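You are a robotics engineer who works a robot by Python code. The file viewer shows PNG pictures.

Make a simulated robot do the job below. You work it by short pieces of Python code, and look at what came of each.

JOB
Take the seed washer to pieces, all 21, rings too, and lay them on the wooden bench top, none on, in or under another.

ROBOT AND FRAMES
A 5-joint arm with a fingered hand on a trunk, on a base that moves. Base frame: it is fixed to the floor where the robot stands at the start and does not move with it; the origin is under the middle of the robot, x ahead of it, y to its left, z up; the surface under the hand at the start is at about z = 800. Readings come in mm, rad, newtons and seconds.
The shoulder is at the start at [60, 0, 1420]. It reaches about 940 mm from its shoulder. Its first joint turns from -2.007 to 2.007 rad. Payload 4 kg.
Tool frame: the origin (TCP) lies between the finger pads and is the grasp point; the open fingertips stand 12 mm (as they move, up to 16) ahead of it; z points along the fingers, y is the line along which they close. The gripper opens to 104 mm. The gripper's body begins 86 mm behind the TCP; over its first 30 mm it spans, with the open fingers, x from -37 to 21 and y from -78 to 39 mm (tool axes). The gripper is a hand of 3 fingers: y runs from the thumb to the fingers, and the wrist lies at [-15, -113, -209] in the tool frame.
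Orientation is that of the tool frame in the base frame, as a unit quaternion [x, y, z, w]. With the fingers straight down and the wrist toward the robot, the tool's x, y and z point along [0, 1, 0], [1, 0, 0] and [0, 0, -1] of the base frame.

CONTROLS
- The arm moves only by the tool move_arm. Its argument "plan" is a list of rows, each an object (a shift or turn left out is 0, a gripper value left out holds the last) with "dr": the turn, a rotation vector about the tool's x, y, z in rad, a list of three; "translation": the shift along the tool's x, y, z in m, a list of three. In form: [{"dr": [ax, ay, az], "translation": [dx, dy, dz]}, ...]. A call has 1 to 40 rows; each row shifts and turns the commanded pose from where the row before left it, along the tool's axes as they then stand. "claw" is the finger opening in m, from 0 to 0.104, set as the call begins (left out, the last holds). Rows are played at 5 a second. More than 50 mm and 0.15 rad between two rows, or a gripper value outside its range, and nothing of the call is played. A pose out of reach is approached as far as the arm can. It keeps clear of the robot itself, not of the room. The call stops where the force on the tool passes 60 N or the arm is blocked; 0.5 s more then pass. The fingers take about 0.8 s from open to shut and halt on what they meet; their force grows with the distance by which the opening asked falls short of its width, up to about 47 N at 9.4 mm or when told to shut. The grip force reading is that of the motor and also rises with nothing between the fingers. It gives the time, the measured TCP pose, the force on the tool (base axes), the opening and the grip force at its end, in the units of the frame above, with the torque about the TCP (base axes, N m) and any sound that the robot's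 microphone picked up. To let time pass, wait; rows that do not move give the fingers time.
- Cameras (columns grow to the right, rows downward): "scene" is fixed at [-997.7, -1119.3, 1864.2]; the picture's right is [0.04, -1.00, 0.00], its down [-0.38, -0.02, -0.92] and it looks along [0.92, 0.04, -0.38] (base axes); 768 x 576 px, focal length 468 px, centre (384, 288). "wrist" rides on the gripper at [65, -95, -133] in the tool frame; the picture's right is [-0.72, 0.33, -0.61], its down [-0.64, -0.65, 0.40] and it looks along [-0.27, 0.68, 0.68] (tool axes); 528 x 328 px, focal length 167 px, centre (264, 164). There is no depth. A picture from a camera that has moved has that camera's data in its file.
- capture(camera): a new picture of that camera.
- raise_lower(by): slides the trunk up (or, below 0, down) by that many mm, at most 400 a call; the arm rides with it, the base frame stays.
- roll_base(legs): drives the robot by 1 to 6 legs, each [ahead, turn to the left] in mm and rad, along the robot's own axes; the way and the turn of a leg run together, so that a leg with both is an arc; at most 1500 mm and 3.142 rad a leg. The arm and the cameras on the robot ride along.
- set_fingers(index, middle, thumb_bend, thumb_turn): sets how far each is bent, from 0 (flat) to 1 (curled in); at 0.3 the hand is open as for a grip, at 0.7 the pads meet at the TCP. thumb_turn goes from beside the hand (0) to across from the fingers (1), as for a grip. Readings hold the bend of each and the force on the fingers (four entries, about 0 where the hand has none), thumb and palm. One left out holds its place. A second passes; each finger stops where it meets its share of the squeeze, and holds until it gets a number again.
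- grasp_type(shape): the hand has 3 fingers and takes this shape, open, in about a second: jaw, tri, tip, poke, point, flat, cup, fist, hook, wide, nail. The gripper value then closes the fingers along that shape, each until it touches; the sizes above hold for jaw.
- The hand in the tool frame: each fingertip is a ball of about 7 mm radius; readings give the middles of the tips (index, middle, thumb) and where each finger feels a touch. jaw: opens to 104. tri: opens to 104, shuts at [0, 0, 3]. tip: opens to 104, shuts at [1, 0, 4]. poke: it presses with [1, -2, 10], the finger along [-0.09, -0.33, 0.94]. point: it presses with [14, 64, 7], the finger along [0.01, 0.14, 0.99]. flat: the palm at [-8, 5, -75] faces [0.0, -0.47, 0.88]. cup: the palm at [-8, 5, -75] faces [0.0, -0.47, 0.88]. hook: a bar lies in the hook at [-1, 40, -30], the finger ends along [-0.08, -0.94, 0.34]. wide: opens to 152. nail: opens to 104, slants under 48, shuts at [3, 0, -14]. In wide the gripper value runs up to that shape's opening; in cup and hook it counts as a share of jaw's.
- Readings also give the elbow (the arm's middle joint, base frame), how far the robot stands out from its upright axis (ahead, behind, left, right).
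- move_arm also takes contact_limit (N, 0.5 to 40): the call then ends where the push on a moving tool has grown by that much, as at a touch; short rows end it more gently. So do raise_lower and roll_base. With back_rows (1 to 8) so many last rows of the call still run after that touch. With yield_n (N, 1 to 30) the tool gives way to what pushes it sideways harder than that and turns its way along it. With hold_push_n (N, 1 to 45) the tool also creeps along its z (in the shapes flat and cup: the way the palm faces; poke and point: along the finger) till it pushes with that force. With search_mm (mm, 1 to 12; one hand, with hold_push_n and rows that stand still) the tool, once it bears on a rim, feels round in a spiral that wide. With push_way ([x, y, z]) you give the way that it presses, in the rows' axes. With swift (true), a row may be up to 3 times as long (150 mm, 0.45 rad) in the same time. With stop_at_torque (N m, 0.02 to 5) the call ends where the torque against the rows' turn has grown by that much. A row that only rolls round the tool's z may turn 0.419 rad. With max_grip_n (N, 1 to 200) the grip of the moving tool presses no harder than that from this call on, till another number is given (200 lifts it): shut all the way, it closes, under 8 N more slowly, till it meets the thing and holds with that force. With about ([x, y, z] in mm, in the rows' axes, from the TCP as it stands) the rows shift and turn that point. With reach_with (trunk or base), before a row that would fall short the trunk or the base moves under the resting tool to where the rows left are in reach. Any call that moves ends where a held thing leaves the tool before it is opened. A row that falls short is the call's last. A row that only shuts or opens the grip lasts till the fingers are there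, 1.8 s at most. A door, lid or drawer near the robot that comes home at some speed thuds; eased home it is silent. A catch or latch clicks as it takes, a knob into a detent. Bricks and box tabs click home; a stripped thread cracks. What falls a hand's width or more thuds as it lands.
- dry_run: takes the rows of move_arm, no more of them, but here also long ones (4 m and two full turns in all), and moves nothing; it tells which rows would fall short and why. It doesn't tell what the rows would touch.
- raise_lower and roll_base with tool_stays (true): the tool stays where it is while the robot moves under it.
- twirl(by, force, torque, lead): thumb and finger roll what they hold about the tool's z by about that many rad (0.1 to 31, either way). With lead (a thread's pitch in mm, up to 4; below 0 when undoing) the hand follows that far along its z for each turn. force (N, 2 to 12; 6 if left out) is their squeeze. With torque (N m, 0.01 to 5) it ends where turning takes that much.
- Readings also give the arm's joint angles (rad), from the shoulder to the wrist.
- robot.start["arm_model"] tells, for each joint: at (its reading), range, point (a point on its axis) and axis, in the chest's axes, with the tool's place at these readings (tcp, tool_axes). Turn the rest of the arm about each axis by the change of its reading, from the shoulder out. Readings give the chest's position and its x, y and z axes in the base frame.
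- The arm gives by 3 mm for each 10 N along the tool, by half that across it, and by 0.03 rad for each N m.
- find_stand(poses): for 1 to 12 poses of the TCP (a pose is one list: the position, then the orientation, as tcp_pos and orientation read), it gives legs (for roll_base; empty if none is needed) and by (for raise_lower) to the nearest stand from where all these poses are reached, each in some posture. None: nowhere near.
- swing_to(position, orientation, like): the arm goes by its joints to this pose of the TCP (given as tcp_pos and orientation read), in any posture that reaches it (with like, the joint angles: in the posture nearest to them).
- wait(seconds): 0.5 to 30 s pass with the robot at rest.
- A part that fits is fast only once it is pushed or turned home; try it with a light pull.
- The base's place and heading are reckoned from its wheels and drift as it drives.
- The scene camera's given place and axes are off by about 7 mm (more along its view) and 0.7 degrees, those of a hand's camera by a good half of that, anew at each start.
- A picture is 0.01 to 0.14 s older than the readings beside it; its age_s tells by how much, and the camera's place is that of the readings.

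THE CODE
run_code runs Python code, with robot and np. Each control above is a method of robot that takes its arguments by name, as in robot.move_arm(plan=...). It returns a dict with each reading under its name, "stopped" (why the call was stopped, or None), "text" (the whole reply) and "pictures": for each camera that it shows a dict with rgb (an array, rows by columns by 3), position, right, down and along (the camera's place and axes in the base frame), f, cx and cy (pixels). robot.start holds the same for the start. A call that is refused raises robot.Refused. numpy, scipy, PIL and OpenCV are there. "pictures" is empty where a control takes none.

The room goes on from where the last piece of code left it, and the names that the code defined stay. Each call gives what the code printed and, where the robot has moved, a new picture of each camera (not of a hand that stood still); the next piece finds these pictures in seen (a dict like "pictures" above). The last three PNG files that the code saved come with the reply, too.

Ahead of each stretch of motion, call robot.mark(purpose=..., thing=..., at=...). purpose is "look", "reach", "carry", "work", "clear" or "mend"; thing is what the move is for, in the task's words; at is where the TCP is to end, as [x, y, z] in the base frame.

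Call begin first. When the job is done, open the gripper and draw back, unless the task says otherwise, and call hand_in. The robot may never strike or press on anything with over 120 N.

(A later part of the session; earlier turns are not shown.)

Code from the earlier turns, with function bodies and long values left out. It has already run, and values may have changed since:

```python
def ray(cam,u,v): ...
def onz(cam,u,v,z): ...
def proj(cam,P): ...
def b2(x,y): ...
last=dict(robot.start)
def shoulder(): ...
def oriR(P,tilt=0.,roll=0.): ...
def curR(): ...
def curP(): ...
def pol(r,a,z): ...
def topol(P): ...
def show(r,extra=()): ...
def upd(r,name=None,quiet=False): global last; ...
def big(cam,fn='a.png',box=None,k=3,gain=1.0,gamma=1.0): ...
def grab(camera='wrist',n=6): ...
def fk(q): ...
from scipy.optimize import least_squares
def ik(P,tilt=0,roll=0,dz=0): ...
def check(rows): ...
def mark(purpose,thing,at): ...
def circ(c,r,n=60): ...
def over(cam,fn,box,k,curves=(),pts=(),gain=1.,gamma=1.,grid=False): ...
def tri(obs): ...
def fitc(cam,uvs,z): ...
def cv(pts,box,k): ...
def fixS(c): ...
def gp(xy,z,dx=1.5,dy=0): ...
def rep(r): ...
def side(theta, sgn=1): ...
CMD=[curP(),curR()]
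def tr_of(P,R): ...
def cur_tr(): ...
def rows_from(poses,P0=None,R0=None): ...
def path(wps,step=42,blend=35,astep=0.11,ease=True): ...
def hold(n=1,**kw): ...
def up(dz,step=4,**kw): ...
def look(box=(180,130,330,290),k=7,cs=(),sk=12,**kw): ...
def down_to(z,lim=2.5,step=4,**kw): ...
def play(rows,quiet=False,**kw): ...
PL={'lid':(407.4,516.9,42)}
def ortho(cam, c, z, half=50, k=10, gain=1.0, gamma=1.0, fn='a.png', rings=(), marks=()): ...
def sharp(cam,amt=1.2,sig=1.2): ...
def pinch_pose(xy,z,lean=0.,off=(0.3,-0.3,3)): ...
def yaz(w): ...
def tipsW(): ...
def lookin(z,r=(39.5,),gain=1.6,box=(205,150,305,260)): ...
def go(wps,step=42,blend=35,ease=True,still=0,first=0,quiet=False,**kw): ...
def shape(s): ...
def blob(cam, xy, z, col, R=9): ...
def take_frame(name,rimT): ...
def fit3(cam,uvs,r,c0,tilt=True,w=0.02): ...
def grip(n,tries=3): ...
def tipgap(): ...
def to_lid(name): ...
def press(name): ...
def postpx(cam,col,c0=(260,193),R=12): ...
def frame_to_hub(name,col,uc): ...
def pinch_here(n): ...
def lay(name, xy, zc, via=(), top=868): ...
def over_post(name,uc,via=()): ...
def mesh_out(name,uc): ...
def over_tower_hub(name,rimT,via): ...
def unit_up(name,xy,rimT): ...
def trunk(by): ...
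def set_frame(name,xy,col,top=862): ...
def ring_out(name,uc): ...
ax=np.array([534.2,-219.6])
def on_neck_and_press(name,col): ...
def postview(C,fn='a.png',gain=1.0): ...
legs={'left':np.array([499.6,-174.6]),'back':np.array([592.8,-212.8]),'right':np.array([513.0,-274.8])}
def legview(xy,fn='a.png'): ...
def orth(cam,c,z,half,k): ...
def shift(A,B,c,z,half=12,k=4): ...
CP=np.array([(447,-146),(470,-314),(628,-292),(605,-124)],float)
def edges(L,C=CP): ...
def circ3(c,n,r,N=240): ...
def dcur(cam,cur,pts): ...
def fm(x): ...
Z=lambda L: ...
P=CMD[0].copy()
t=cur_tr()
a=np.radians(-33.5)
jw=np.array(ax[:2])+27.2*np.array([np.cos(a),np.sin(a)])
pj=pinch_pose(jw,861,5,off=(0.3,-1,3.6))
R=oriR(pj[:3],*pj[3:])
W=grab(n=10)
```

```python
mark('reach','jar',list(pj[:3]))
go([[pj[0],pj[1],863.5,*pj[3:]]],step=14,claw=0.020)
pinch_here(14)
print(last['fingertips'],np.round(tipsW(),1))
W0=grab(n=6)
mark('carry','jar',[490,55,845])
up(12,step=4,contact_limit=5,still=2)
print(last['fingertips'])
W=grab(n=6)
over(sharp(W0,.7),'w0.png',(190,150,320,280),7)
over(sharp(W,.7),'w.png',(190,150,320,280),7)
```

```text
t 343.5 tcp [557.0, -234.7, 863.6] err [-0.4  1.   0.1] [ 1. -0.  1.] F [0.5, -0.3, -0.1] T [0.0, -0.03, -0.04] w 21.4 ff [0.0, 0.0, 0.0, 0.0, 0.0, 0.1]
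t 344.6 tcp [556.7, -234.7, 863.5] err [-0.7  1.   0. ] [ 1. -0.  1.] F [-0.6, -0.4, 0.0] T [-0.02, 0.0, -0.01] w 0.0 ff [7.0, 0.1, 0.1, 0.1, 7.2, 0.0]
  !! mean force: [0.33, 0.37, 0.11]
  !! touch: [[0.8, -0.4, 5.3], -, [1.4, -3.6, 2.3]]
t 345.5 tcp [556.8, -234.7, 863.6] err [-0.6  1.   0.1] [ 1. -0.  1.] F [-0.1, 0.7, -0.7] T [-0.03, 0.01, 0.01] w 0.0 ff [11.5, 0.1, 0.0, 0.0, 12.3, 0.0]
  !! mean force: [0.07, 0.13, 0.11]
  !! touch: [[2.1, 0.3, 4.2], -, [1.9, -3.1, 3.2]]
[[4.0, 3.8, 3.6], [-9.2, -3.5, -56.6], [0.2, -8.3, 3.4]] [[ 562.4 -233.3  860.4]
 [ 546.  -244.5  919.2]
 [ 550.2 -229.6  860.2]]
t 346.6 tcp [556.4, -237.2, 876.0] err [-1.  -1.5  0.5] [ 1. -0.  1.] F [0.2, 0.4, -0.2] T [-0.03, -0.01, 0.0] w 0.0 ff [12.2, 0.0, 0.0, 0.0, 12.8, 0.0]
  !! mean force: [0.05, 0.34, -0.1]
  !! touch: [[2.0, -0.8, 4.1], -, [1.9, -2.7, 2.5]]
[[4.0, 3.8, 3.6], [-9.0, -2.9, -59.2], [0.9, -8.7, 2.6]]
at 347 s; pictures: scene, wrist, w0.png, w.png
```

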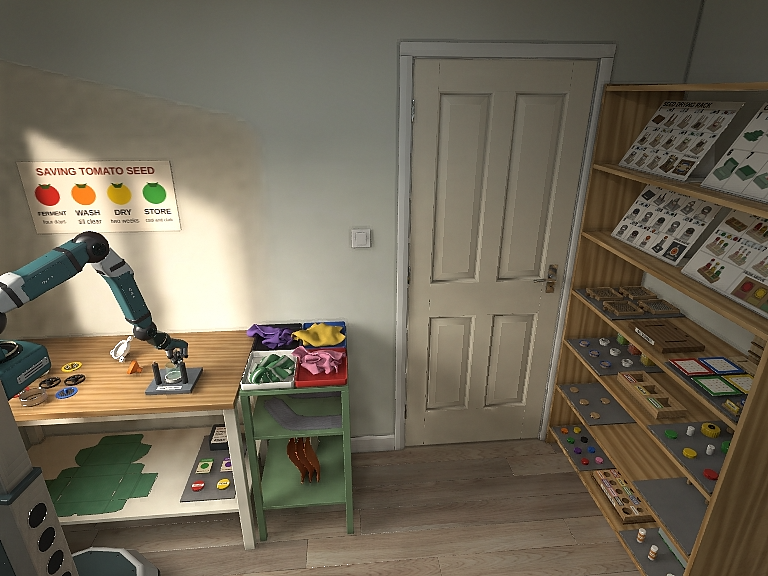

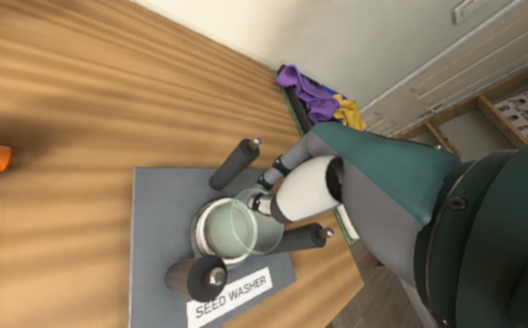

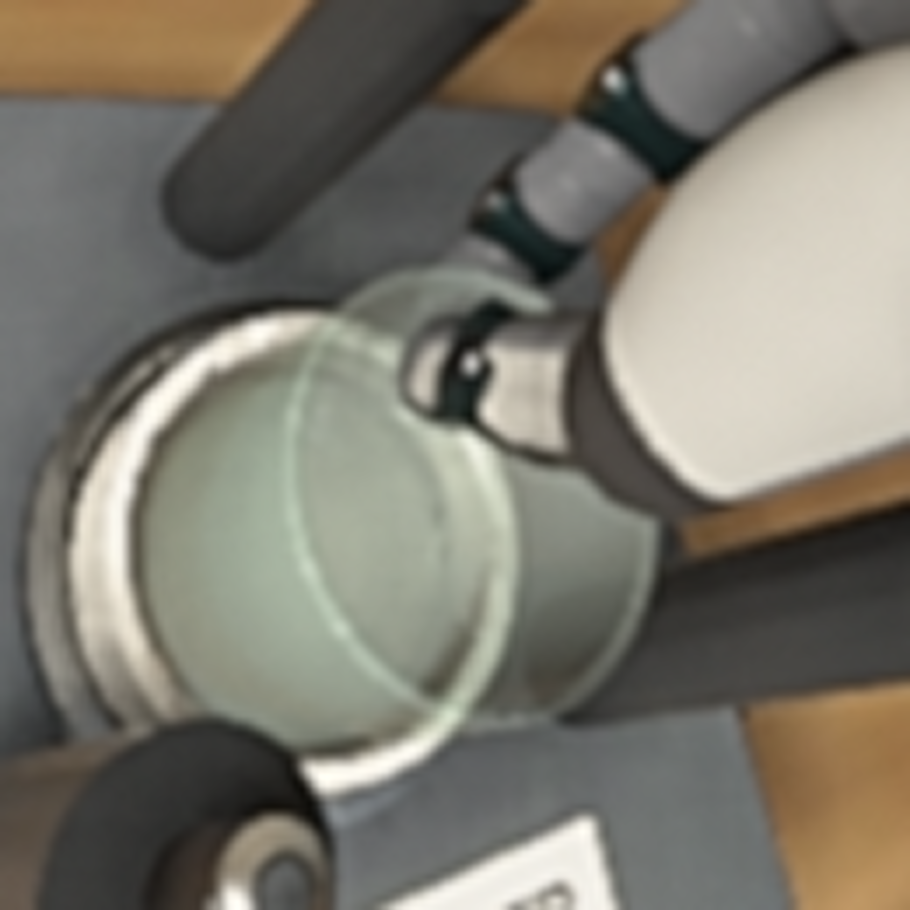

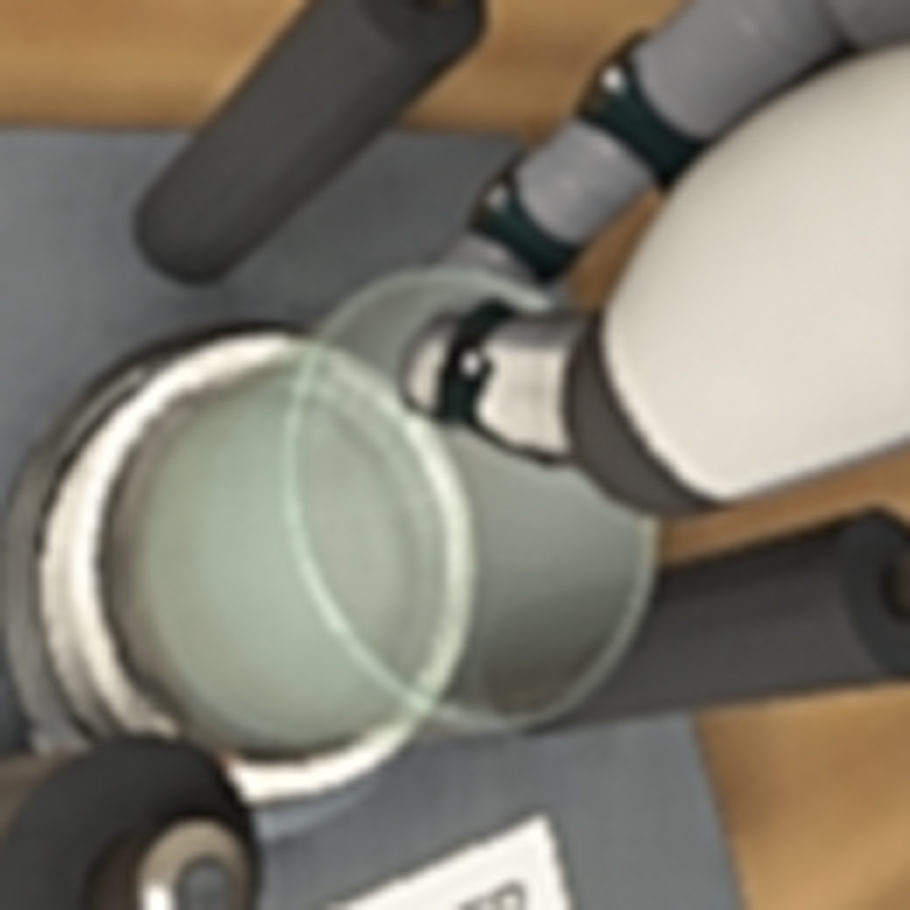

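```python
P=CMD[0].copy();t=cur_tr()
dst=np.array([517,55])
mark('carry','jar',[dst[0],dst[1],845])
go([[P[0],P[1],955,*t],[P[0]+20,P[1]+60,960,*t],[560,-60,945,*t],[dst[0],dst[1]-5,900,*t],[dst[0],dst[1],853,*t]],step=32,blend=30,max_grip_n=10)
print(last['fingertips'])
W=grab(n=6);over(sharp(W,.7),'w.png',(190,150,320,280),7)
```

```text
t 350.4 tcp [517.2, 54.6, 850.7] err [ 0.2 -0.4 -2.3] [-2.  2.  5.] F [0.2, -0.5, 0.1] T [0.02, -0.04, 0.01] w 0.0 ff [9.8, 0.0, 0.1, 0.0, 9.7, 0.0]
  !! touch: [[1.6, 0.3, 4.0], -, [1.3, -2.4, 2.8]]
[[2.9, 5.1, 3.8], [-9.0, -2.9, -59.2], [1.3, -7.8, 3.2]]
at 350 s; pictures: scene, wrist, w.png
```

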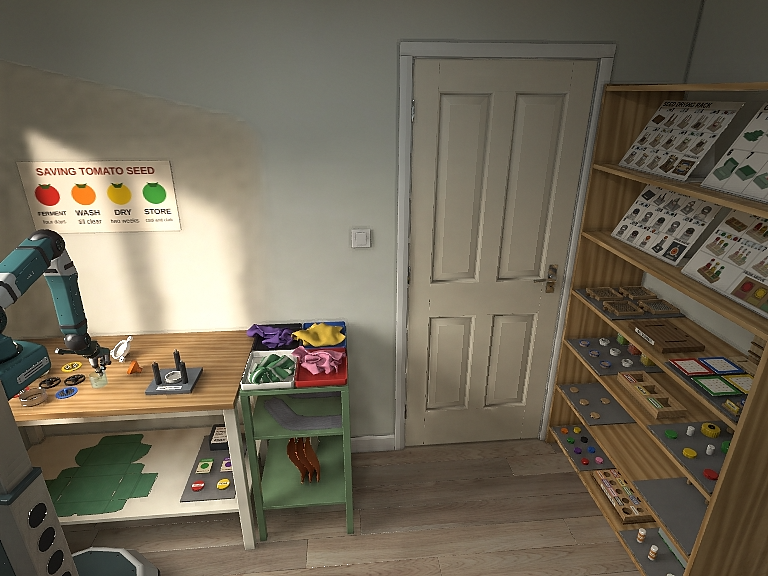

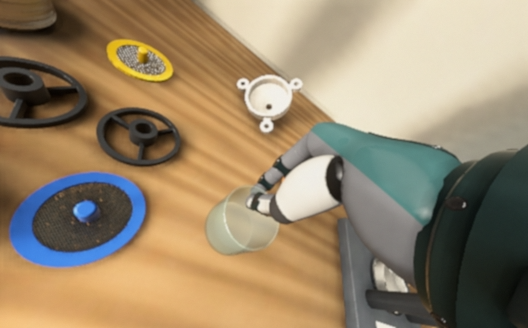

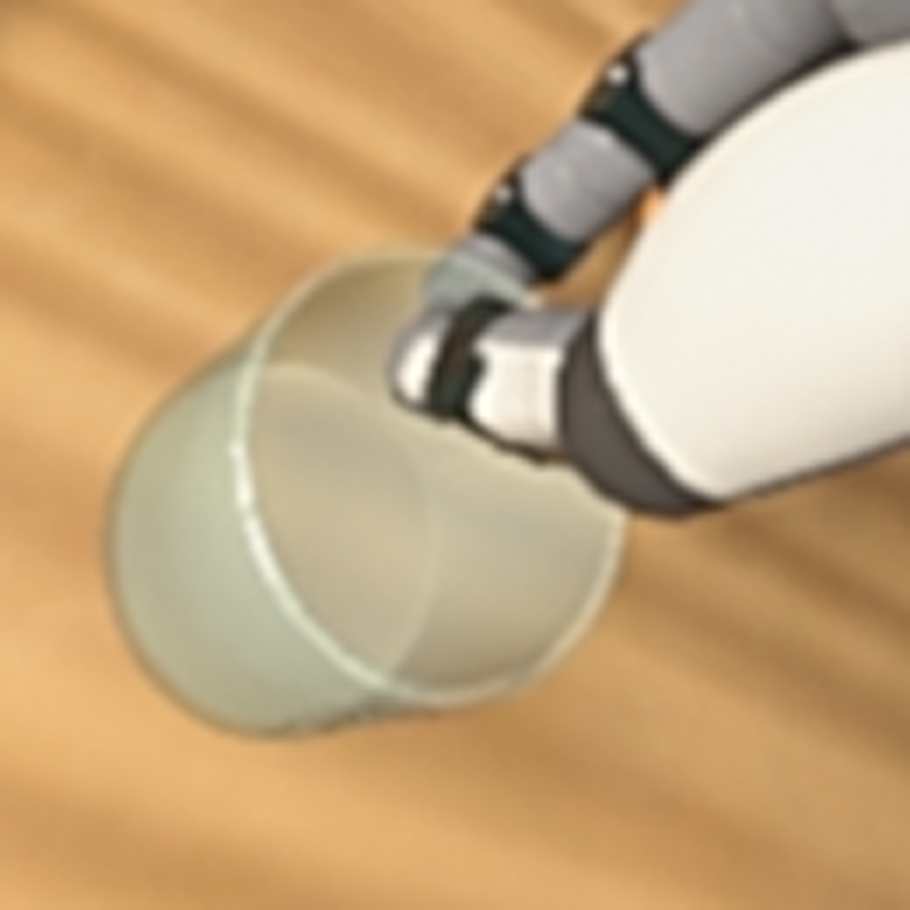

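```python
down_to(836,lim=2,step=3.5)
```

```text
t 352.1 tcp [518.6, 54.1, 838.4] err [ 1.5 -0.7  0. ] [ 2. -2.  7.] F [0.0, 0.1, -0.7] T [0.0, -0.05, 0.01] w 0.0 ff [9.0, 0.1, 0.0, 0.1, 9.1, 0.1]
  !! touch: [[2.9, -0.3, 3.4], -, [2.1, -2.6, 3.0]]
  !! stopped in row 5: the force on the tool changed by as much as was asked; the commanded pose now lies on the row's line, as far along as the tool got
at 352 s; pictures: scene, wrist
```

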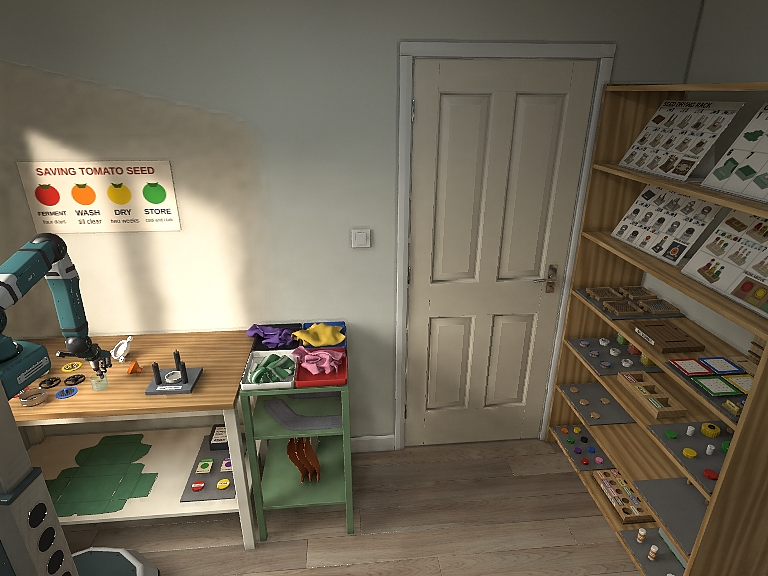

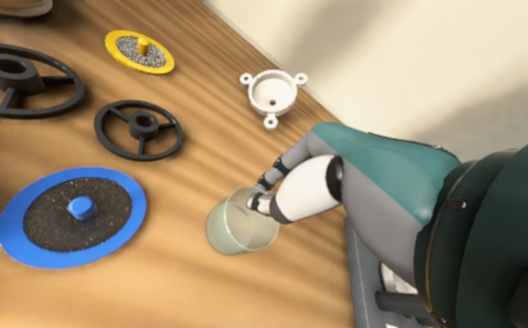

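```python
PL['jar']=(492,55)
P=CMD[0].copy();t=cur_tr()
a=np.radians(-33.5);dw=np.array(ax[:2])+32*np.array([np.cos(a),np.sin(a)])
pd=pinch_pose(dw,830,5,off=(0.5,-1.5,3.6))
mark('clear','jar',[P[0],P[1],885])
go([[P[0],P[1],P[2]+42,*t]],step=21,first=2,claw=0.020,ease=False)
mark('reach','dish',list(pd[:3]))
go([[P[0]+10,P[1]-50,925,*t],[555,-150,945,*t],[pd[0],pd[1]+5,945,*pd[3:]],[pd[0],pd[1],885,*pd[3:]]],step=42,blend=35,claw=0.024)
W=grab(n=12)
over(sharp(W,.7),'w.png',(170,160,290,280),9,curves=[circ3(np.r_[ax[:2],833],np.array([0,0,1.]),34)],pts=[tipsW()[0],tipsW()[2]])
over(sharp(W,.7),'w2.png',(170,160,290,280),9)
S=fixS(grab('scene',n=8));over(sharp(S,.3),'s.png',(135,340,215,400),12,gain=1.2,gamma=.8)
```

```text
t 354.0 tcp [516.3, 56.6, 879.5] err [-0.8  1.8 -0.9] [ 2. -2.  7.] F [0.0, 0.8, 0.9] T [-0.02, 0.02, 0.01] w 20.4 ff [0.0, 0.0, 0.0, 0.0, 0.0, 0.0]
t 356.8 tcp [560.8, -238.6, 885.5] err [-0.9  0.2  0.5] [-1. -4. -0.] F [0.3, -0.9, -0.2] T [-0.01, 0.0, 0.0] w 23.4 ff [0.0, 0.0, 0.1, 0.1, 0.0, 0.0]
at 357 s; pictures: scene, wrist, w.png, w2.png, s.png
```

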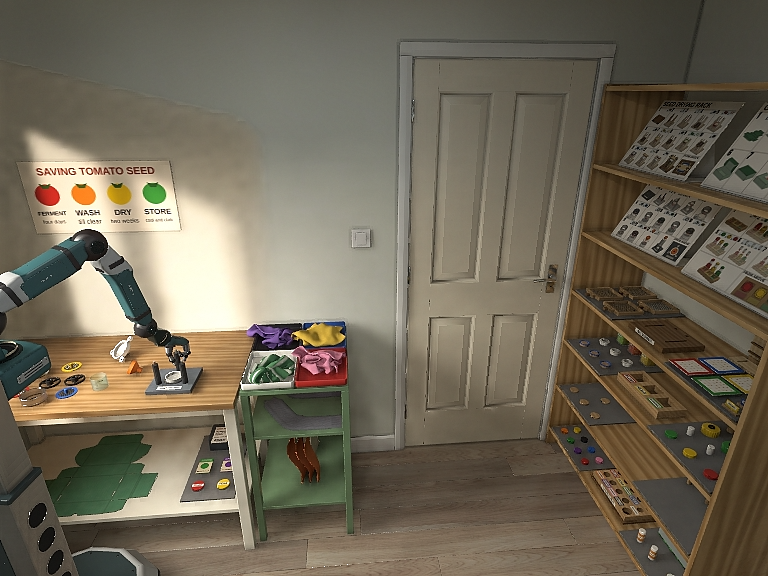

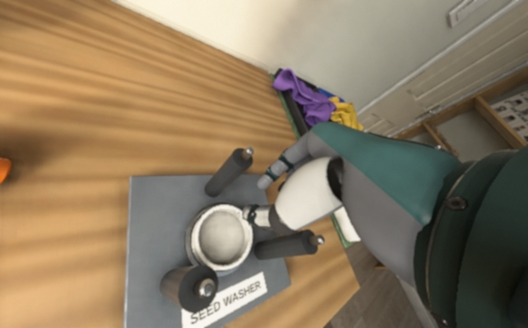

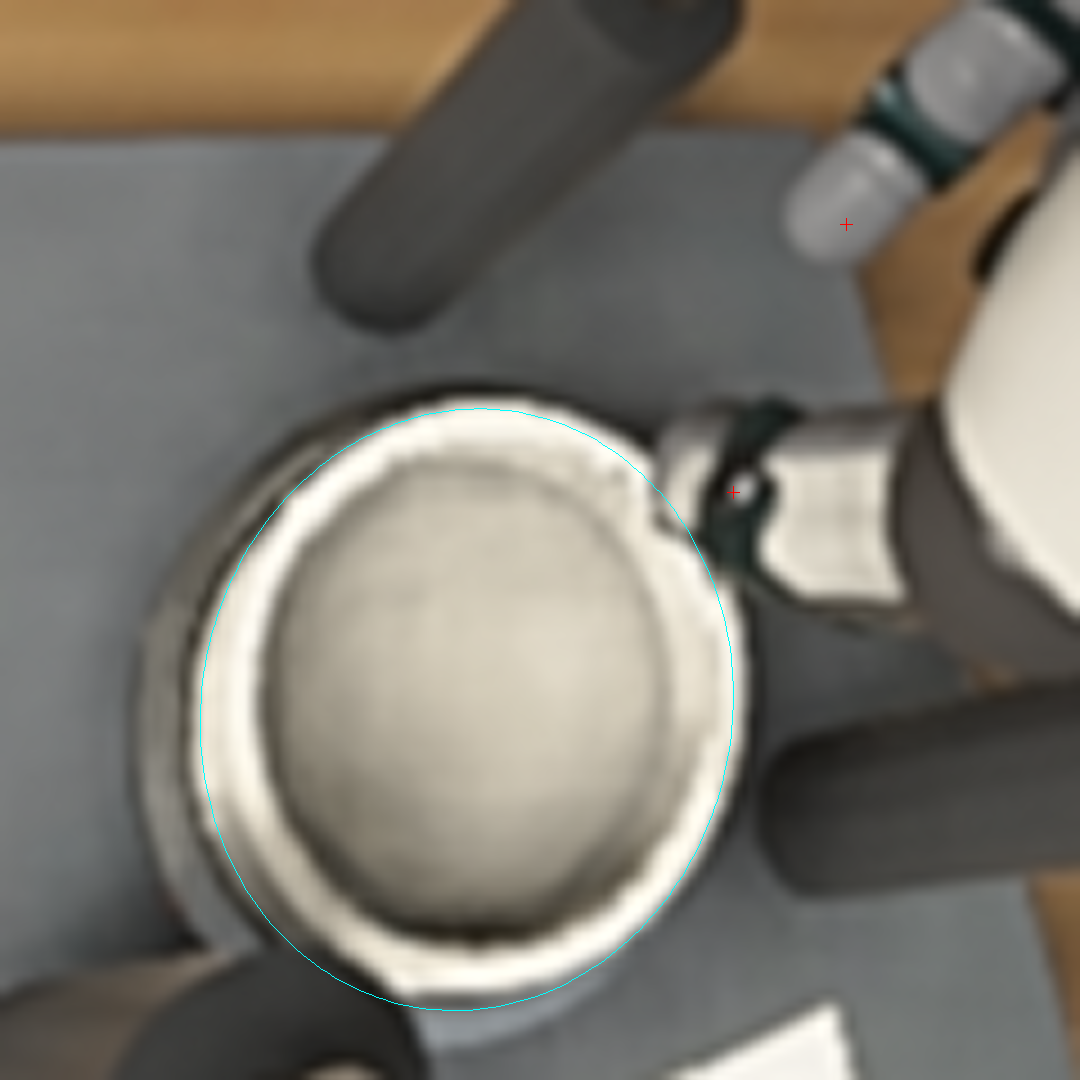

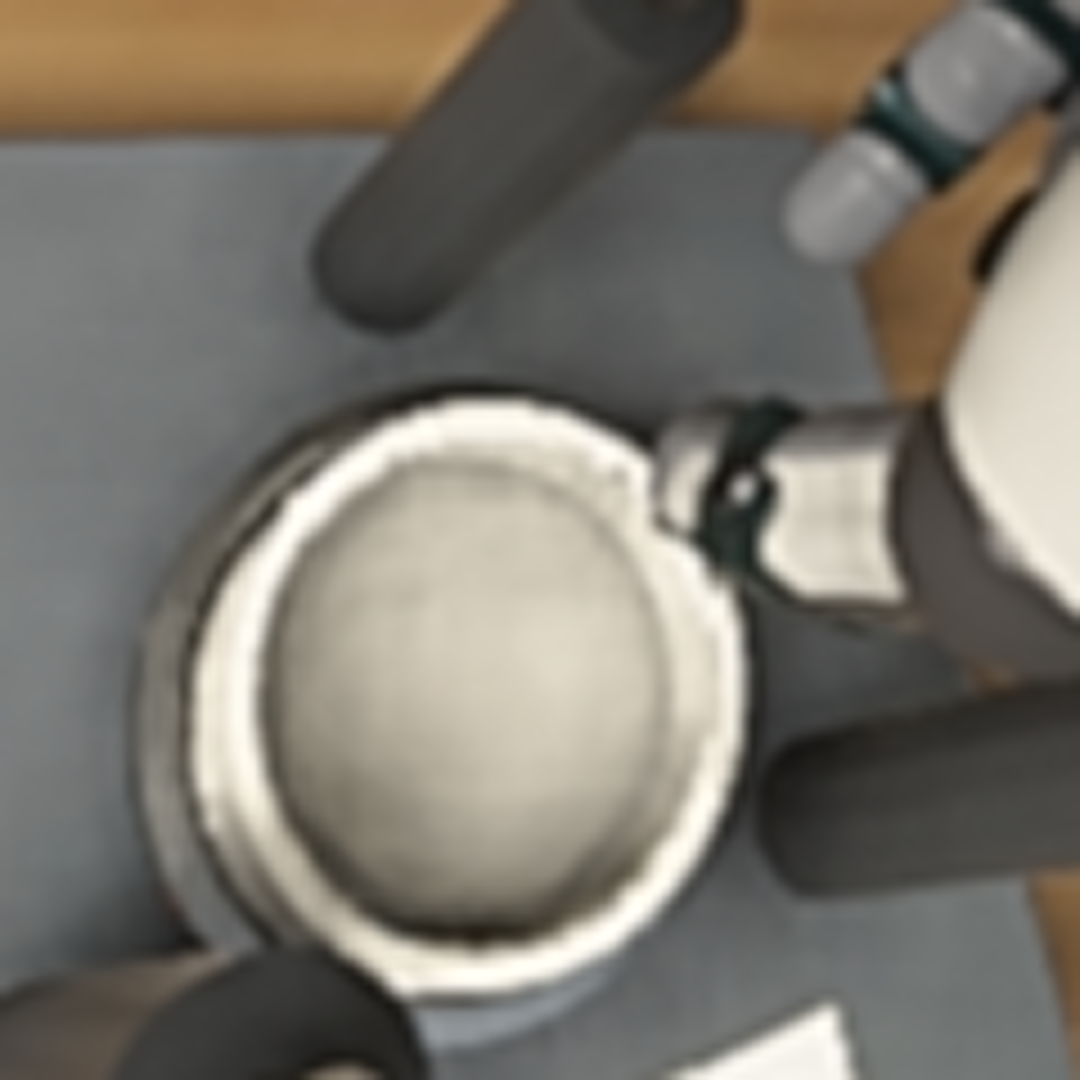

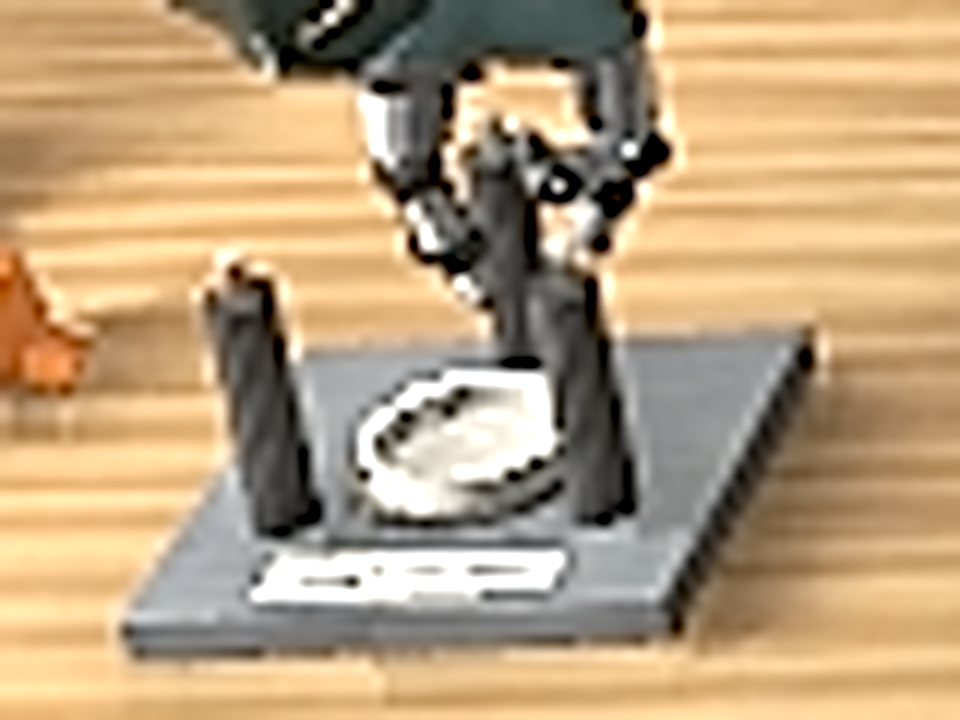

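```python
Z=lambda L:np.array(L)/9+[170,160]
UP=np.array([0,0,1.])
pt=Z([(480,398),(580,418),(650,470),(735,590),(748,700),(725,800),(670,900),(580,970),(470,995),(395,985),(300,915),(225,830),(190,720),(205,610),(270,510),(370,425)])
pbm=Z([(300,440),(215,520),(155,610),(130,720),(145,840),(190,930),(450,1045),(520,1030)])
pfl=Z([(430,460),(520,468),(600,520),(655,620),(668,720),(640,810),(590,880)])
pin=Z([(330,500),(275,590),(257,700),(280,810),(350,895),(420,935),(480,945)])
for zb in (816,818,820):
    def f(x):
        c=x[:2];return np.r_[dcur(W,circ3(np.r_[c,x[2]],UP,x[3]),pt),dcur(W,circ3(np.r_[c,zb],UP,x[3]),pbm),dcur(W,circ3(np.r_[c,x[4]],UP,x[5]),pfl),dcur(W,circ3(np.r_[c,x[6]],UP,x[5]),pin)]
    s=least_squares(f,[534,-220,833,34,824,28,830]);print(zb,np.round(s.x,1),s.cost)
# plate height from two views of the label corners / plate corners
x=s.x
cs=[circ3(np.r_[x[:2],x[2]],UP,x[3]),circ3(np.r_[x[:2],820],UP,x[3]),circ3(np.r_[x[:2],x[4]],UP,x[5]),circ3(np.r_[x[:2],x[6]],UP,x[5])]
over(sharp(W,.7),'w.png',(170,160,290,280),9,curves=cs,gain=.9,gamma=1.6)
over(sharp(W,.7),'w2.png',(110,120,340,328),5,curves=[np.c_[CP[[0,1,2,3,0]],[818]*5]]+[circ3(np.r_[L,z],UP,10) for L in legs.values() for z in (818,904)])
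```

```text
816 [ 534.8 -217.9  838.4   34.7  827.6   28.4  841.2] 48.02375232301916
818 [ 534.6 -217.2  840.2   34.4  829.5   28.2  843. ] 48.02375232302104
820 [ 534.4 -216.4  842.    34.   831.4   27.9  844.7] 48.023752323797524
at 357 s; pictures: w.png, w2.png
```

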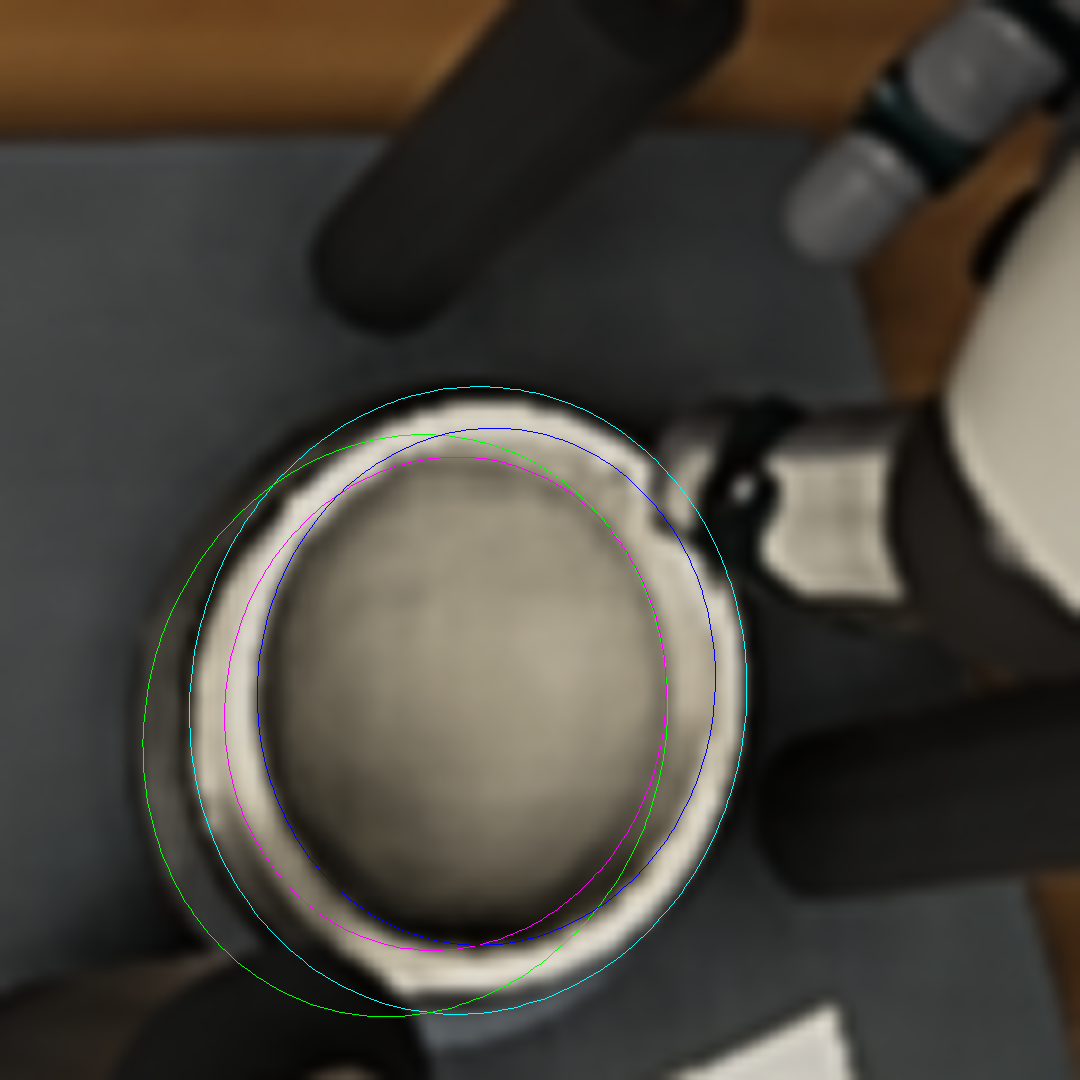

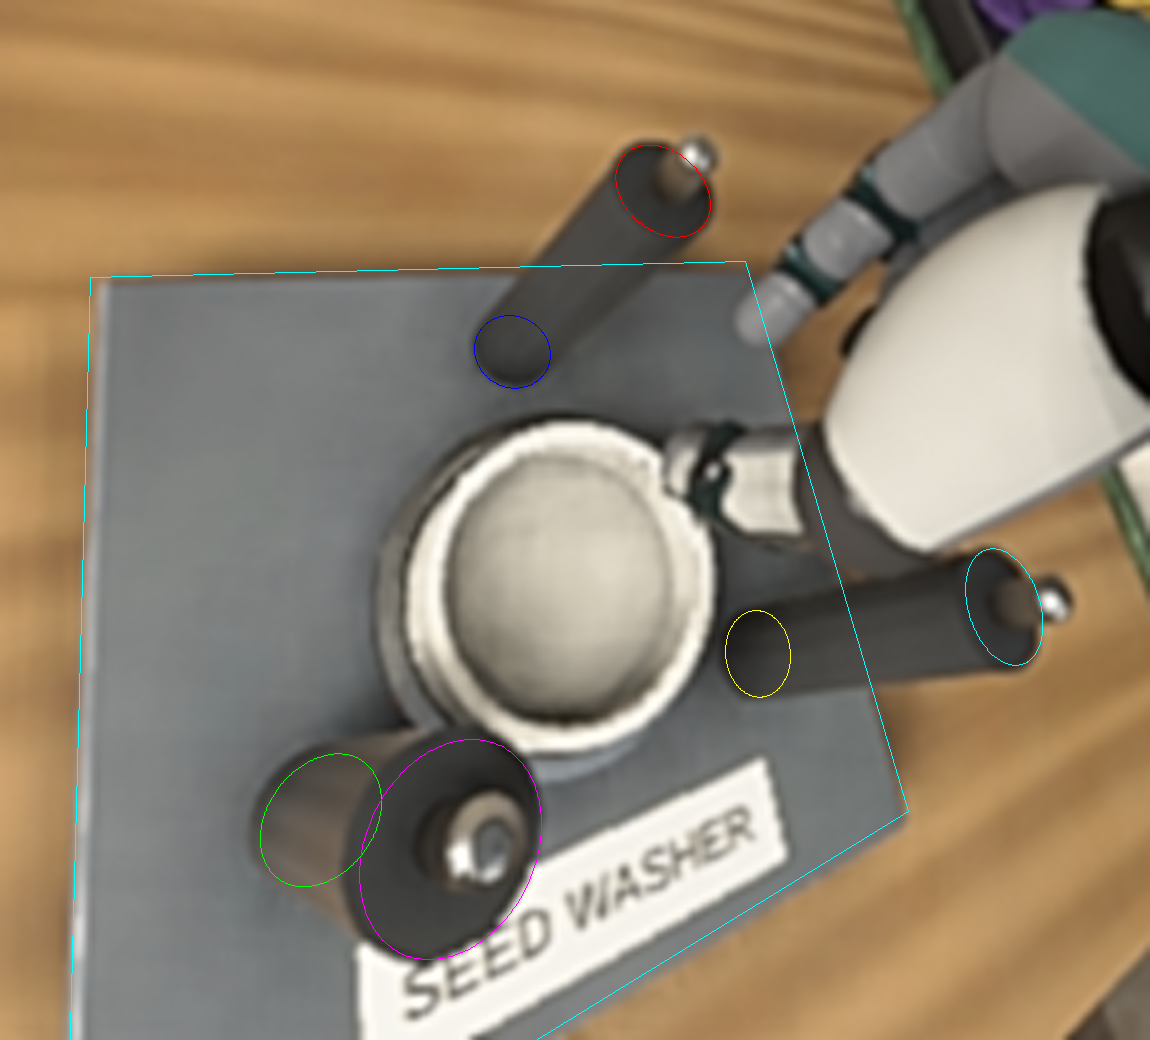

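```python
pt=Z([(222,720),(238,610),(295,510),(385,428),(480,400),(580,418),(735,590),(746,700),(725,800),(670,900),(580,968),(480,988),(390,962),(310,893),(250,810)])
pf_=Z([(190,720),(205,610),(222,830),(295,915),(400,990)])
def f(x):
    c=x[:2];return np.r_[dcur(W,circ3(np.r_[c,x[2]],UP,x[3]),pt),dcur(W,circ3(np.r_[c,x[6]],UP,x[3]),pf_),dcur(W,circ3(np.r_[c,x[4]],UP,x[5]),pfl),dcur(W,circ3(np.r_[c,x[2]],UP,x[5]),pin),dcur(W,circ3(np.r_[c,819],UP,x[7]),pbm)]
s=least_squares(f,[534,-220,833,32,824,28,822,38]);x=s.x;print(np.round(x,1),s.cost)
cs=[circ3(np.r_[x[:2],x[2]],UP,x[3]),circ3(np.r_[x[:2],x[6]],UP,x[3]),circ3(np.r_[x[:2],x[4]],UP,x[5]),circ3(np.r_[x[:2],x[2]],UP,x[5]),circ3(np.r_[x[:2],819],UP,x[7])]
over(sharp(W,.7),'w.png',(170,160,290,280),9,curves=cs,gain=1.,gamma=1.2)
over(sharp(W0,.7),'w2.png',(180,170,290,280),9,curves=cs)
ortho(sharp(W,.9),x[:2],x[2],half=55,k=9,fn='o.png',gain=1.05,gamma=1.0)
```

```text
[ 535.4 -220.4  837.6   32.9  820.7   29.7  824.3   38.9] 6.608331078989516
at 357 s; pictures: w.png, w2.png, o.png
```

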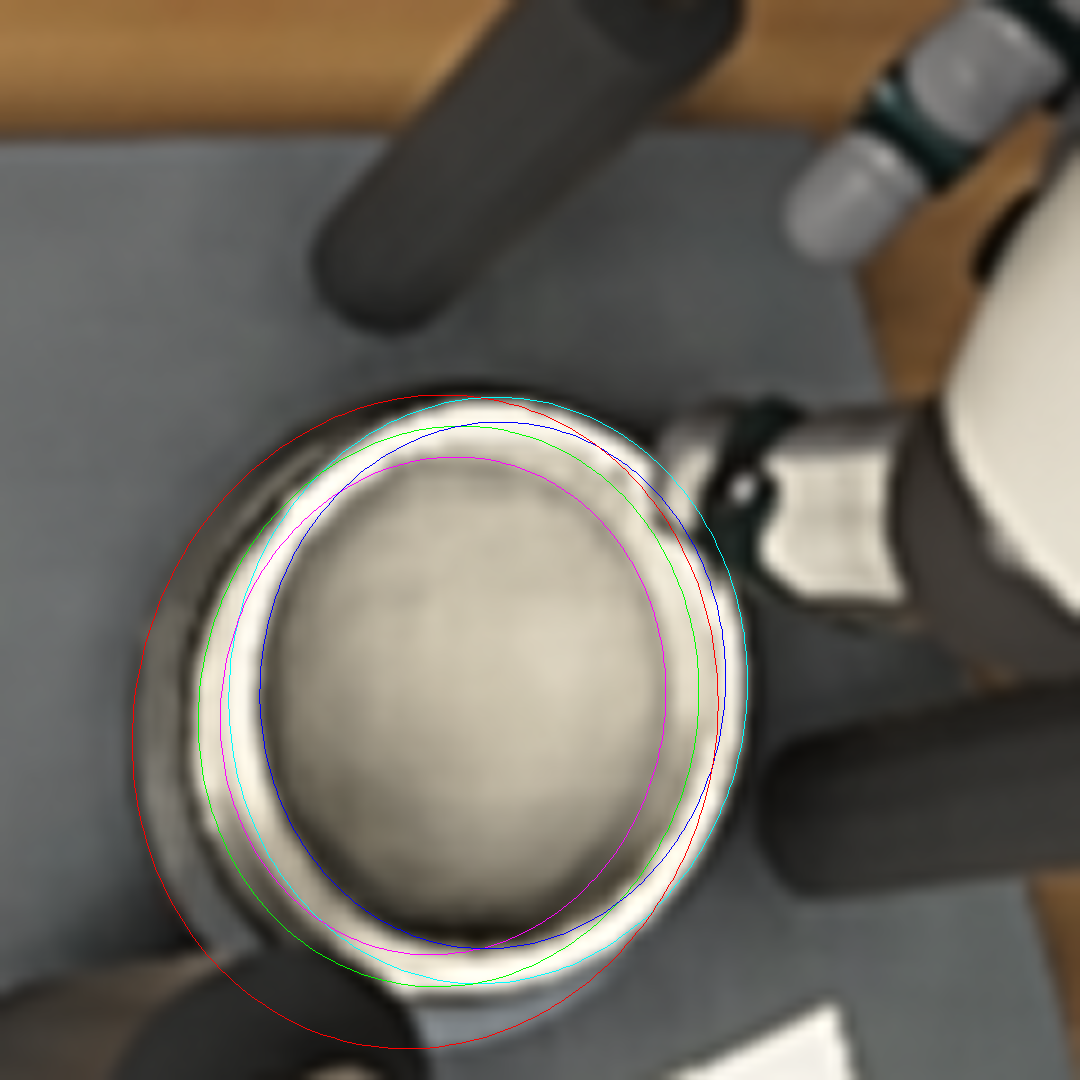

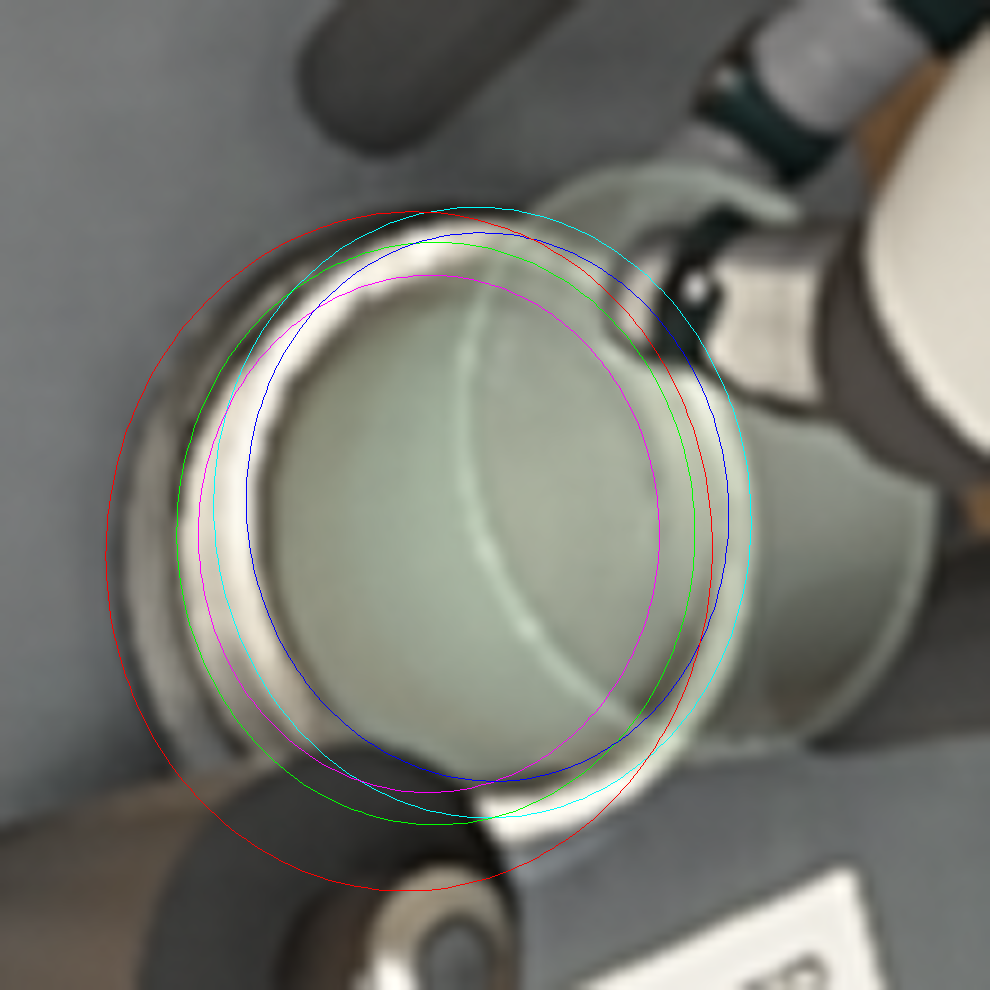

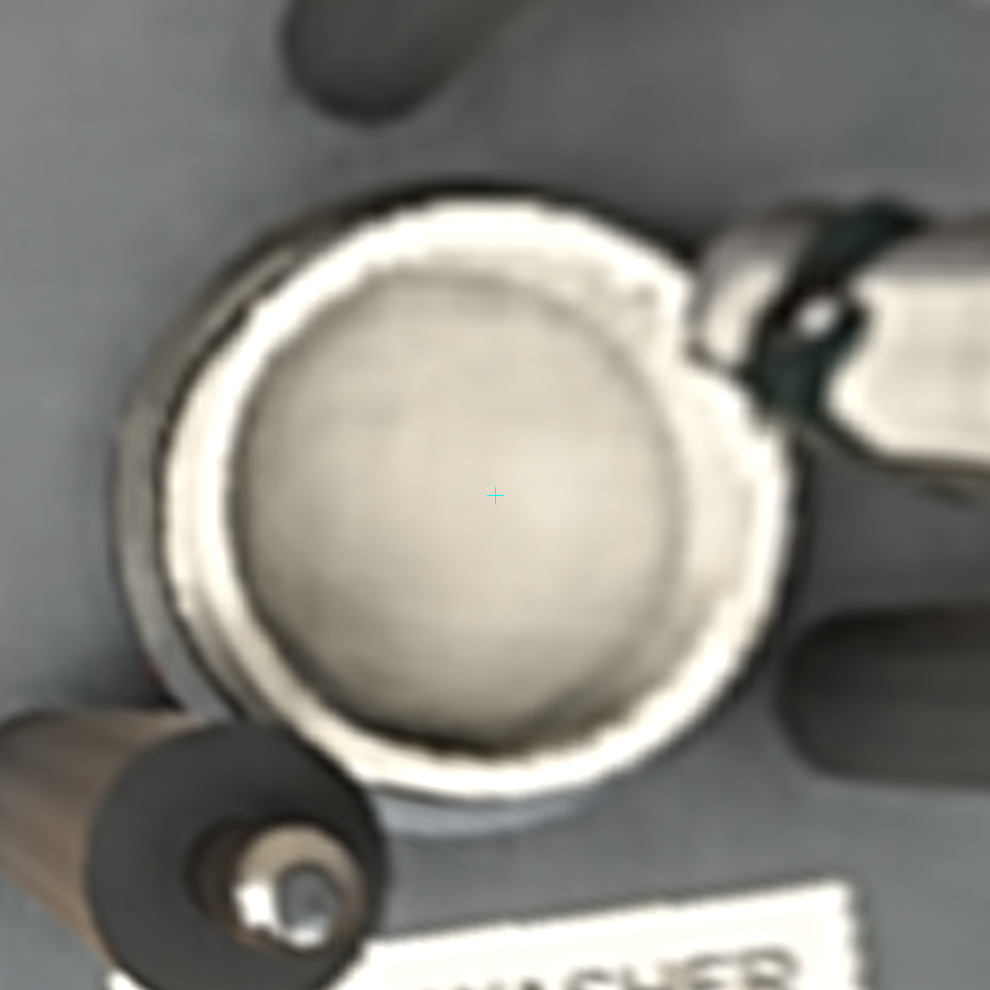

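```python
dc=np.array([535.0,-220.6]);dw=dc+31*np.array([np.cos(a),np.sin(a)])
pd=pinch_pose(dw,830,5,off=(0.6,-1.5,3.6));print(pd)
mark('reach','dish',list(pd[:3]))
go([[pd[0],pd[1],848,*pd[3:]]],step=16,claw=0.014,contact_limit=5)
down_to(829,lim=2,step=4)
print(last['fingertips'],np.round(tipsW(),1))
W=grab(n=8);over(sharp(W,.7),'w.png',(190,160,320,290),8,curves=cs[:1]+cs[3:4])
```

```text
[ 561.58 -239.31  833.53    0.01    0.14]
t 358.7 tcp [560.7, -239.9, 848.9] err [-0.9 -0.6  0.9] [-1. -4.  0.] F [-0.1, 0.2, 0.1] T [0.0, 0.02, -0.02] w 14.7 ff [0.1, 0.1, 0.0, 0.0, 0.0, 0.0]
t 360.4 tcp [561.9, -240.1, 835.8] err [ 0.3 -0.8  0. ] [-1. -4.  0.] F [-0.8, -1.4, -0.2] T [0.0, 0.01, -0.06] w 14.6 ff [0.1, 0.1, 0.0, 0.0, 0.5, 0.1]
  !! touch: [-, -, [-1.3, -16.7, 11.3]]
  !! stopped in row 5: the force on the tool changed by as much as was asked; the commanded pose now lies on the row's line, as far along as the tool got
[[0.4, 14.2, 4.7], [-8.7, -3.5, -46.7], [0.1, -15.3, 3.3]] [[ 574.1 -247.4  831.2]
 [ 551.7 -248.6  881.5]
 [ 549.5 -231.2  832.5]]
at 360 s; pictures: scene, wrist, w.png
```

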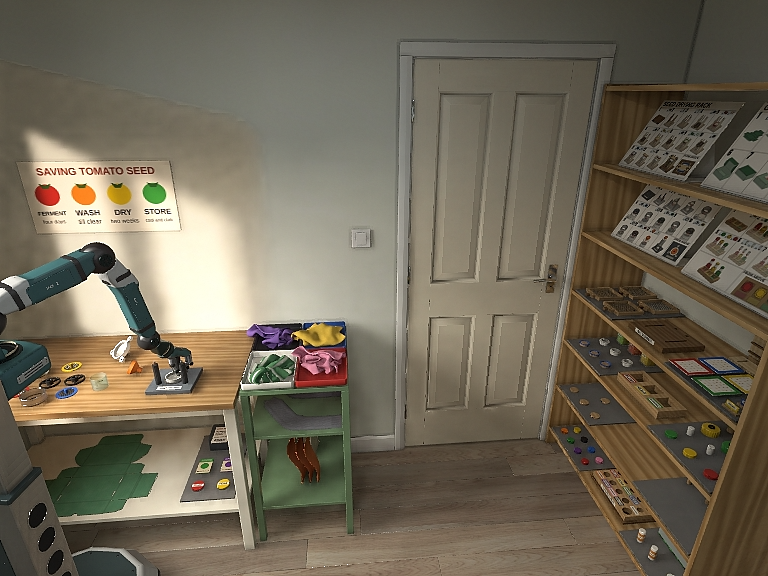

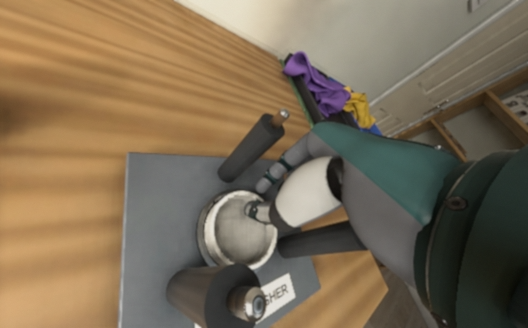

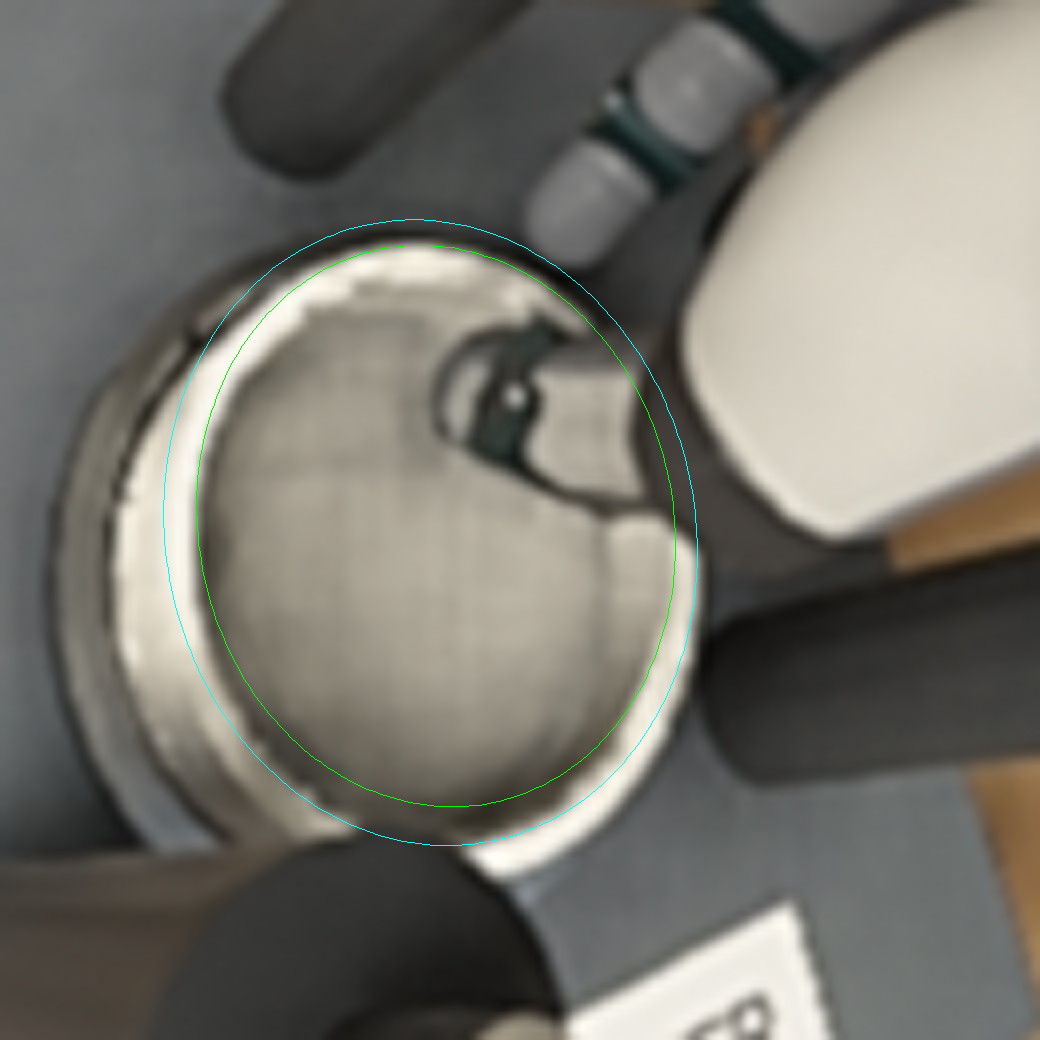

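```python
Wd=W
Z2=lambda L:np.array(L)/8+[190,160]
p2=Z2([(420,243),(520,272),(680,530),(702,590),(690,690),(640,780),(560,855),(500,878),(300,290),(215,365),(168,470),(160,560)])
p3=Z2([(420,280),(300,315),(230,400),(198,520),(210,650),(260,750),(540,820),(620,750),(672,640)])
pfl2=Z2([(350,312),(420,315),(605,520),(608,600),(590,690),(545,760)])
def f(x):
    c=x[:2];return np.r_[dcur(W,circ3(np.r_[c,x[2]],UP,x[3]),p2),dcur(W,circ3(np.r_[c,x[2]],UP,x[4]),p3),dcur(W,circ3(np.r_[c,824.5],UP,x[4]),pfl2)]
s=least_squares(f,[534,-220,835,32,29]);x=s.x;print(np.round(x,1),s.cost)
for t in tipsW()[::2]: print(np.linalg.norm(t[:2]-x[:2]),np.degrees(np.arctan2(*(t[:2]-x[:2])[::-1])),t[2])
```

```text
[ 531.8 -219.2  838.5   32.5   29.1] 4.103952621944627
50.85260700463543 -33.69176214403184 831.2078611517605
21.345253199685207 -34.036704223146955 832.4635398839097
at 360 s; pictures: none, as the robot has not moved
```

```python
P=CMD[0].copy();t=cur_tr();u=np.array([np.cos(a),np.sin(a),0])
go([[*(P-4*u+[0,0,1.2]),*t]],step=5,ease=False,claw=0,max_grip_n=11,still=1)
ff=last['finger forces']
if min(ff[0],ff[4])<7.5: hold(2)
print(last['fingertips'])
mark('carry','dish',[615,80,818])
up(14,step=4,contact_limit=5,still=2)
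print(last['fingertips'])
W=grab(n=8);over(sharp(W,.7),'w.png',(190,160,320,290),8)
```

```text
t 361.2 tcp [559.5, -238.5, 838.1] err [ 1.3 -1.4  1.1] [-2. -7. -1.] F [0.4, -0.5, 0.2] T [0.03, 0.0, -0.01] w 0.0 ff [2.0, 0.1, 0.1, 0.1, 1.4, 0.1]
  !! touch: [[0.9, 1.0, 4.9], -, [1.1, -1.8, 3.1]]
t 362.1 tcp [559.6, -238.7, 838.0] err [ 1.4 -1.6  1. ] [-2. -7. -1.] F [1.3, -0.5, 0.4] T [-0.01, -0.02, 0.01] w 0.0 ff [11.3, 0.0, 0.1, 0.0, 9.3, 0.0]
  !! mean force: [1.15, -0.47, 0.29]
  !! touch: [[1.4, 1.4, 4.3], -, [1.0, -2.3, 3.0]]
[[1.7, 4.9, 4.2], [-8.1, -4.1, -54.4], [-0.2, -7.3, 3.0]]
t 363.4 tcp [558.1, -238.2, 851.4] err [-0.1 -1.1  0.4] [-2. -7. -1.] F [-0.2, 0.3, -0.6] T [-0.01, 0.03, -0.03] w 0.0 ff [10.0, 0.1, 0.1, 0.0, 9.9, 0.0]
  !! mean force: [-0.05, -0.04, 0.25]
  !! touch: [[1.7, -0.1, 4.3], -, [1.6, -3.2, 2.5]]
[[2.4, 3.8, 3.8], [-8.8, -3.1, -59.3], [-0.2, -7.3, 3.0]]
at 363 s; pictures: scene, wrist, w.png
```

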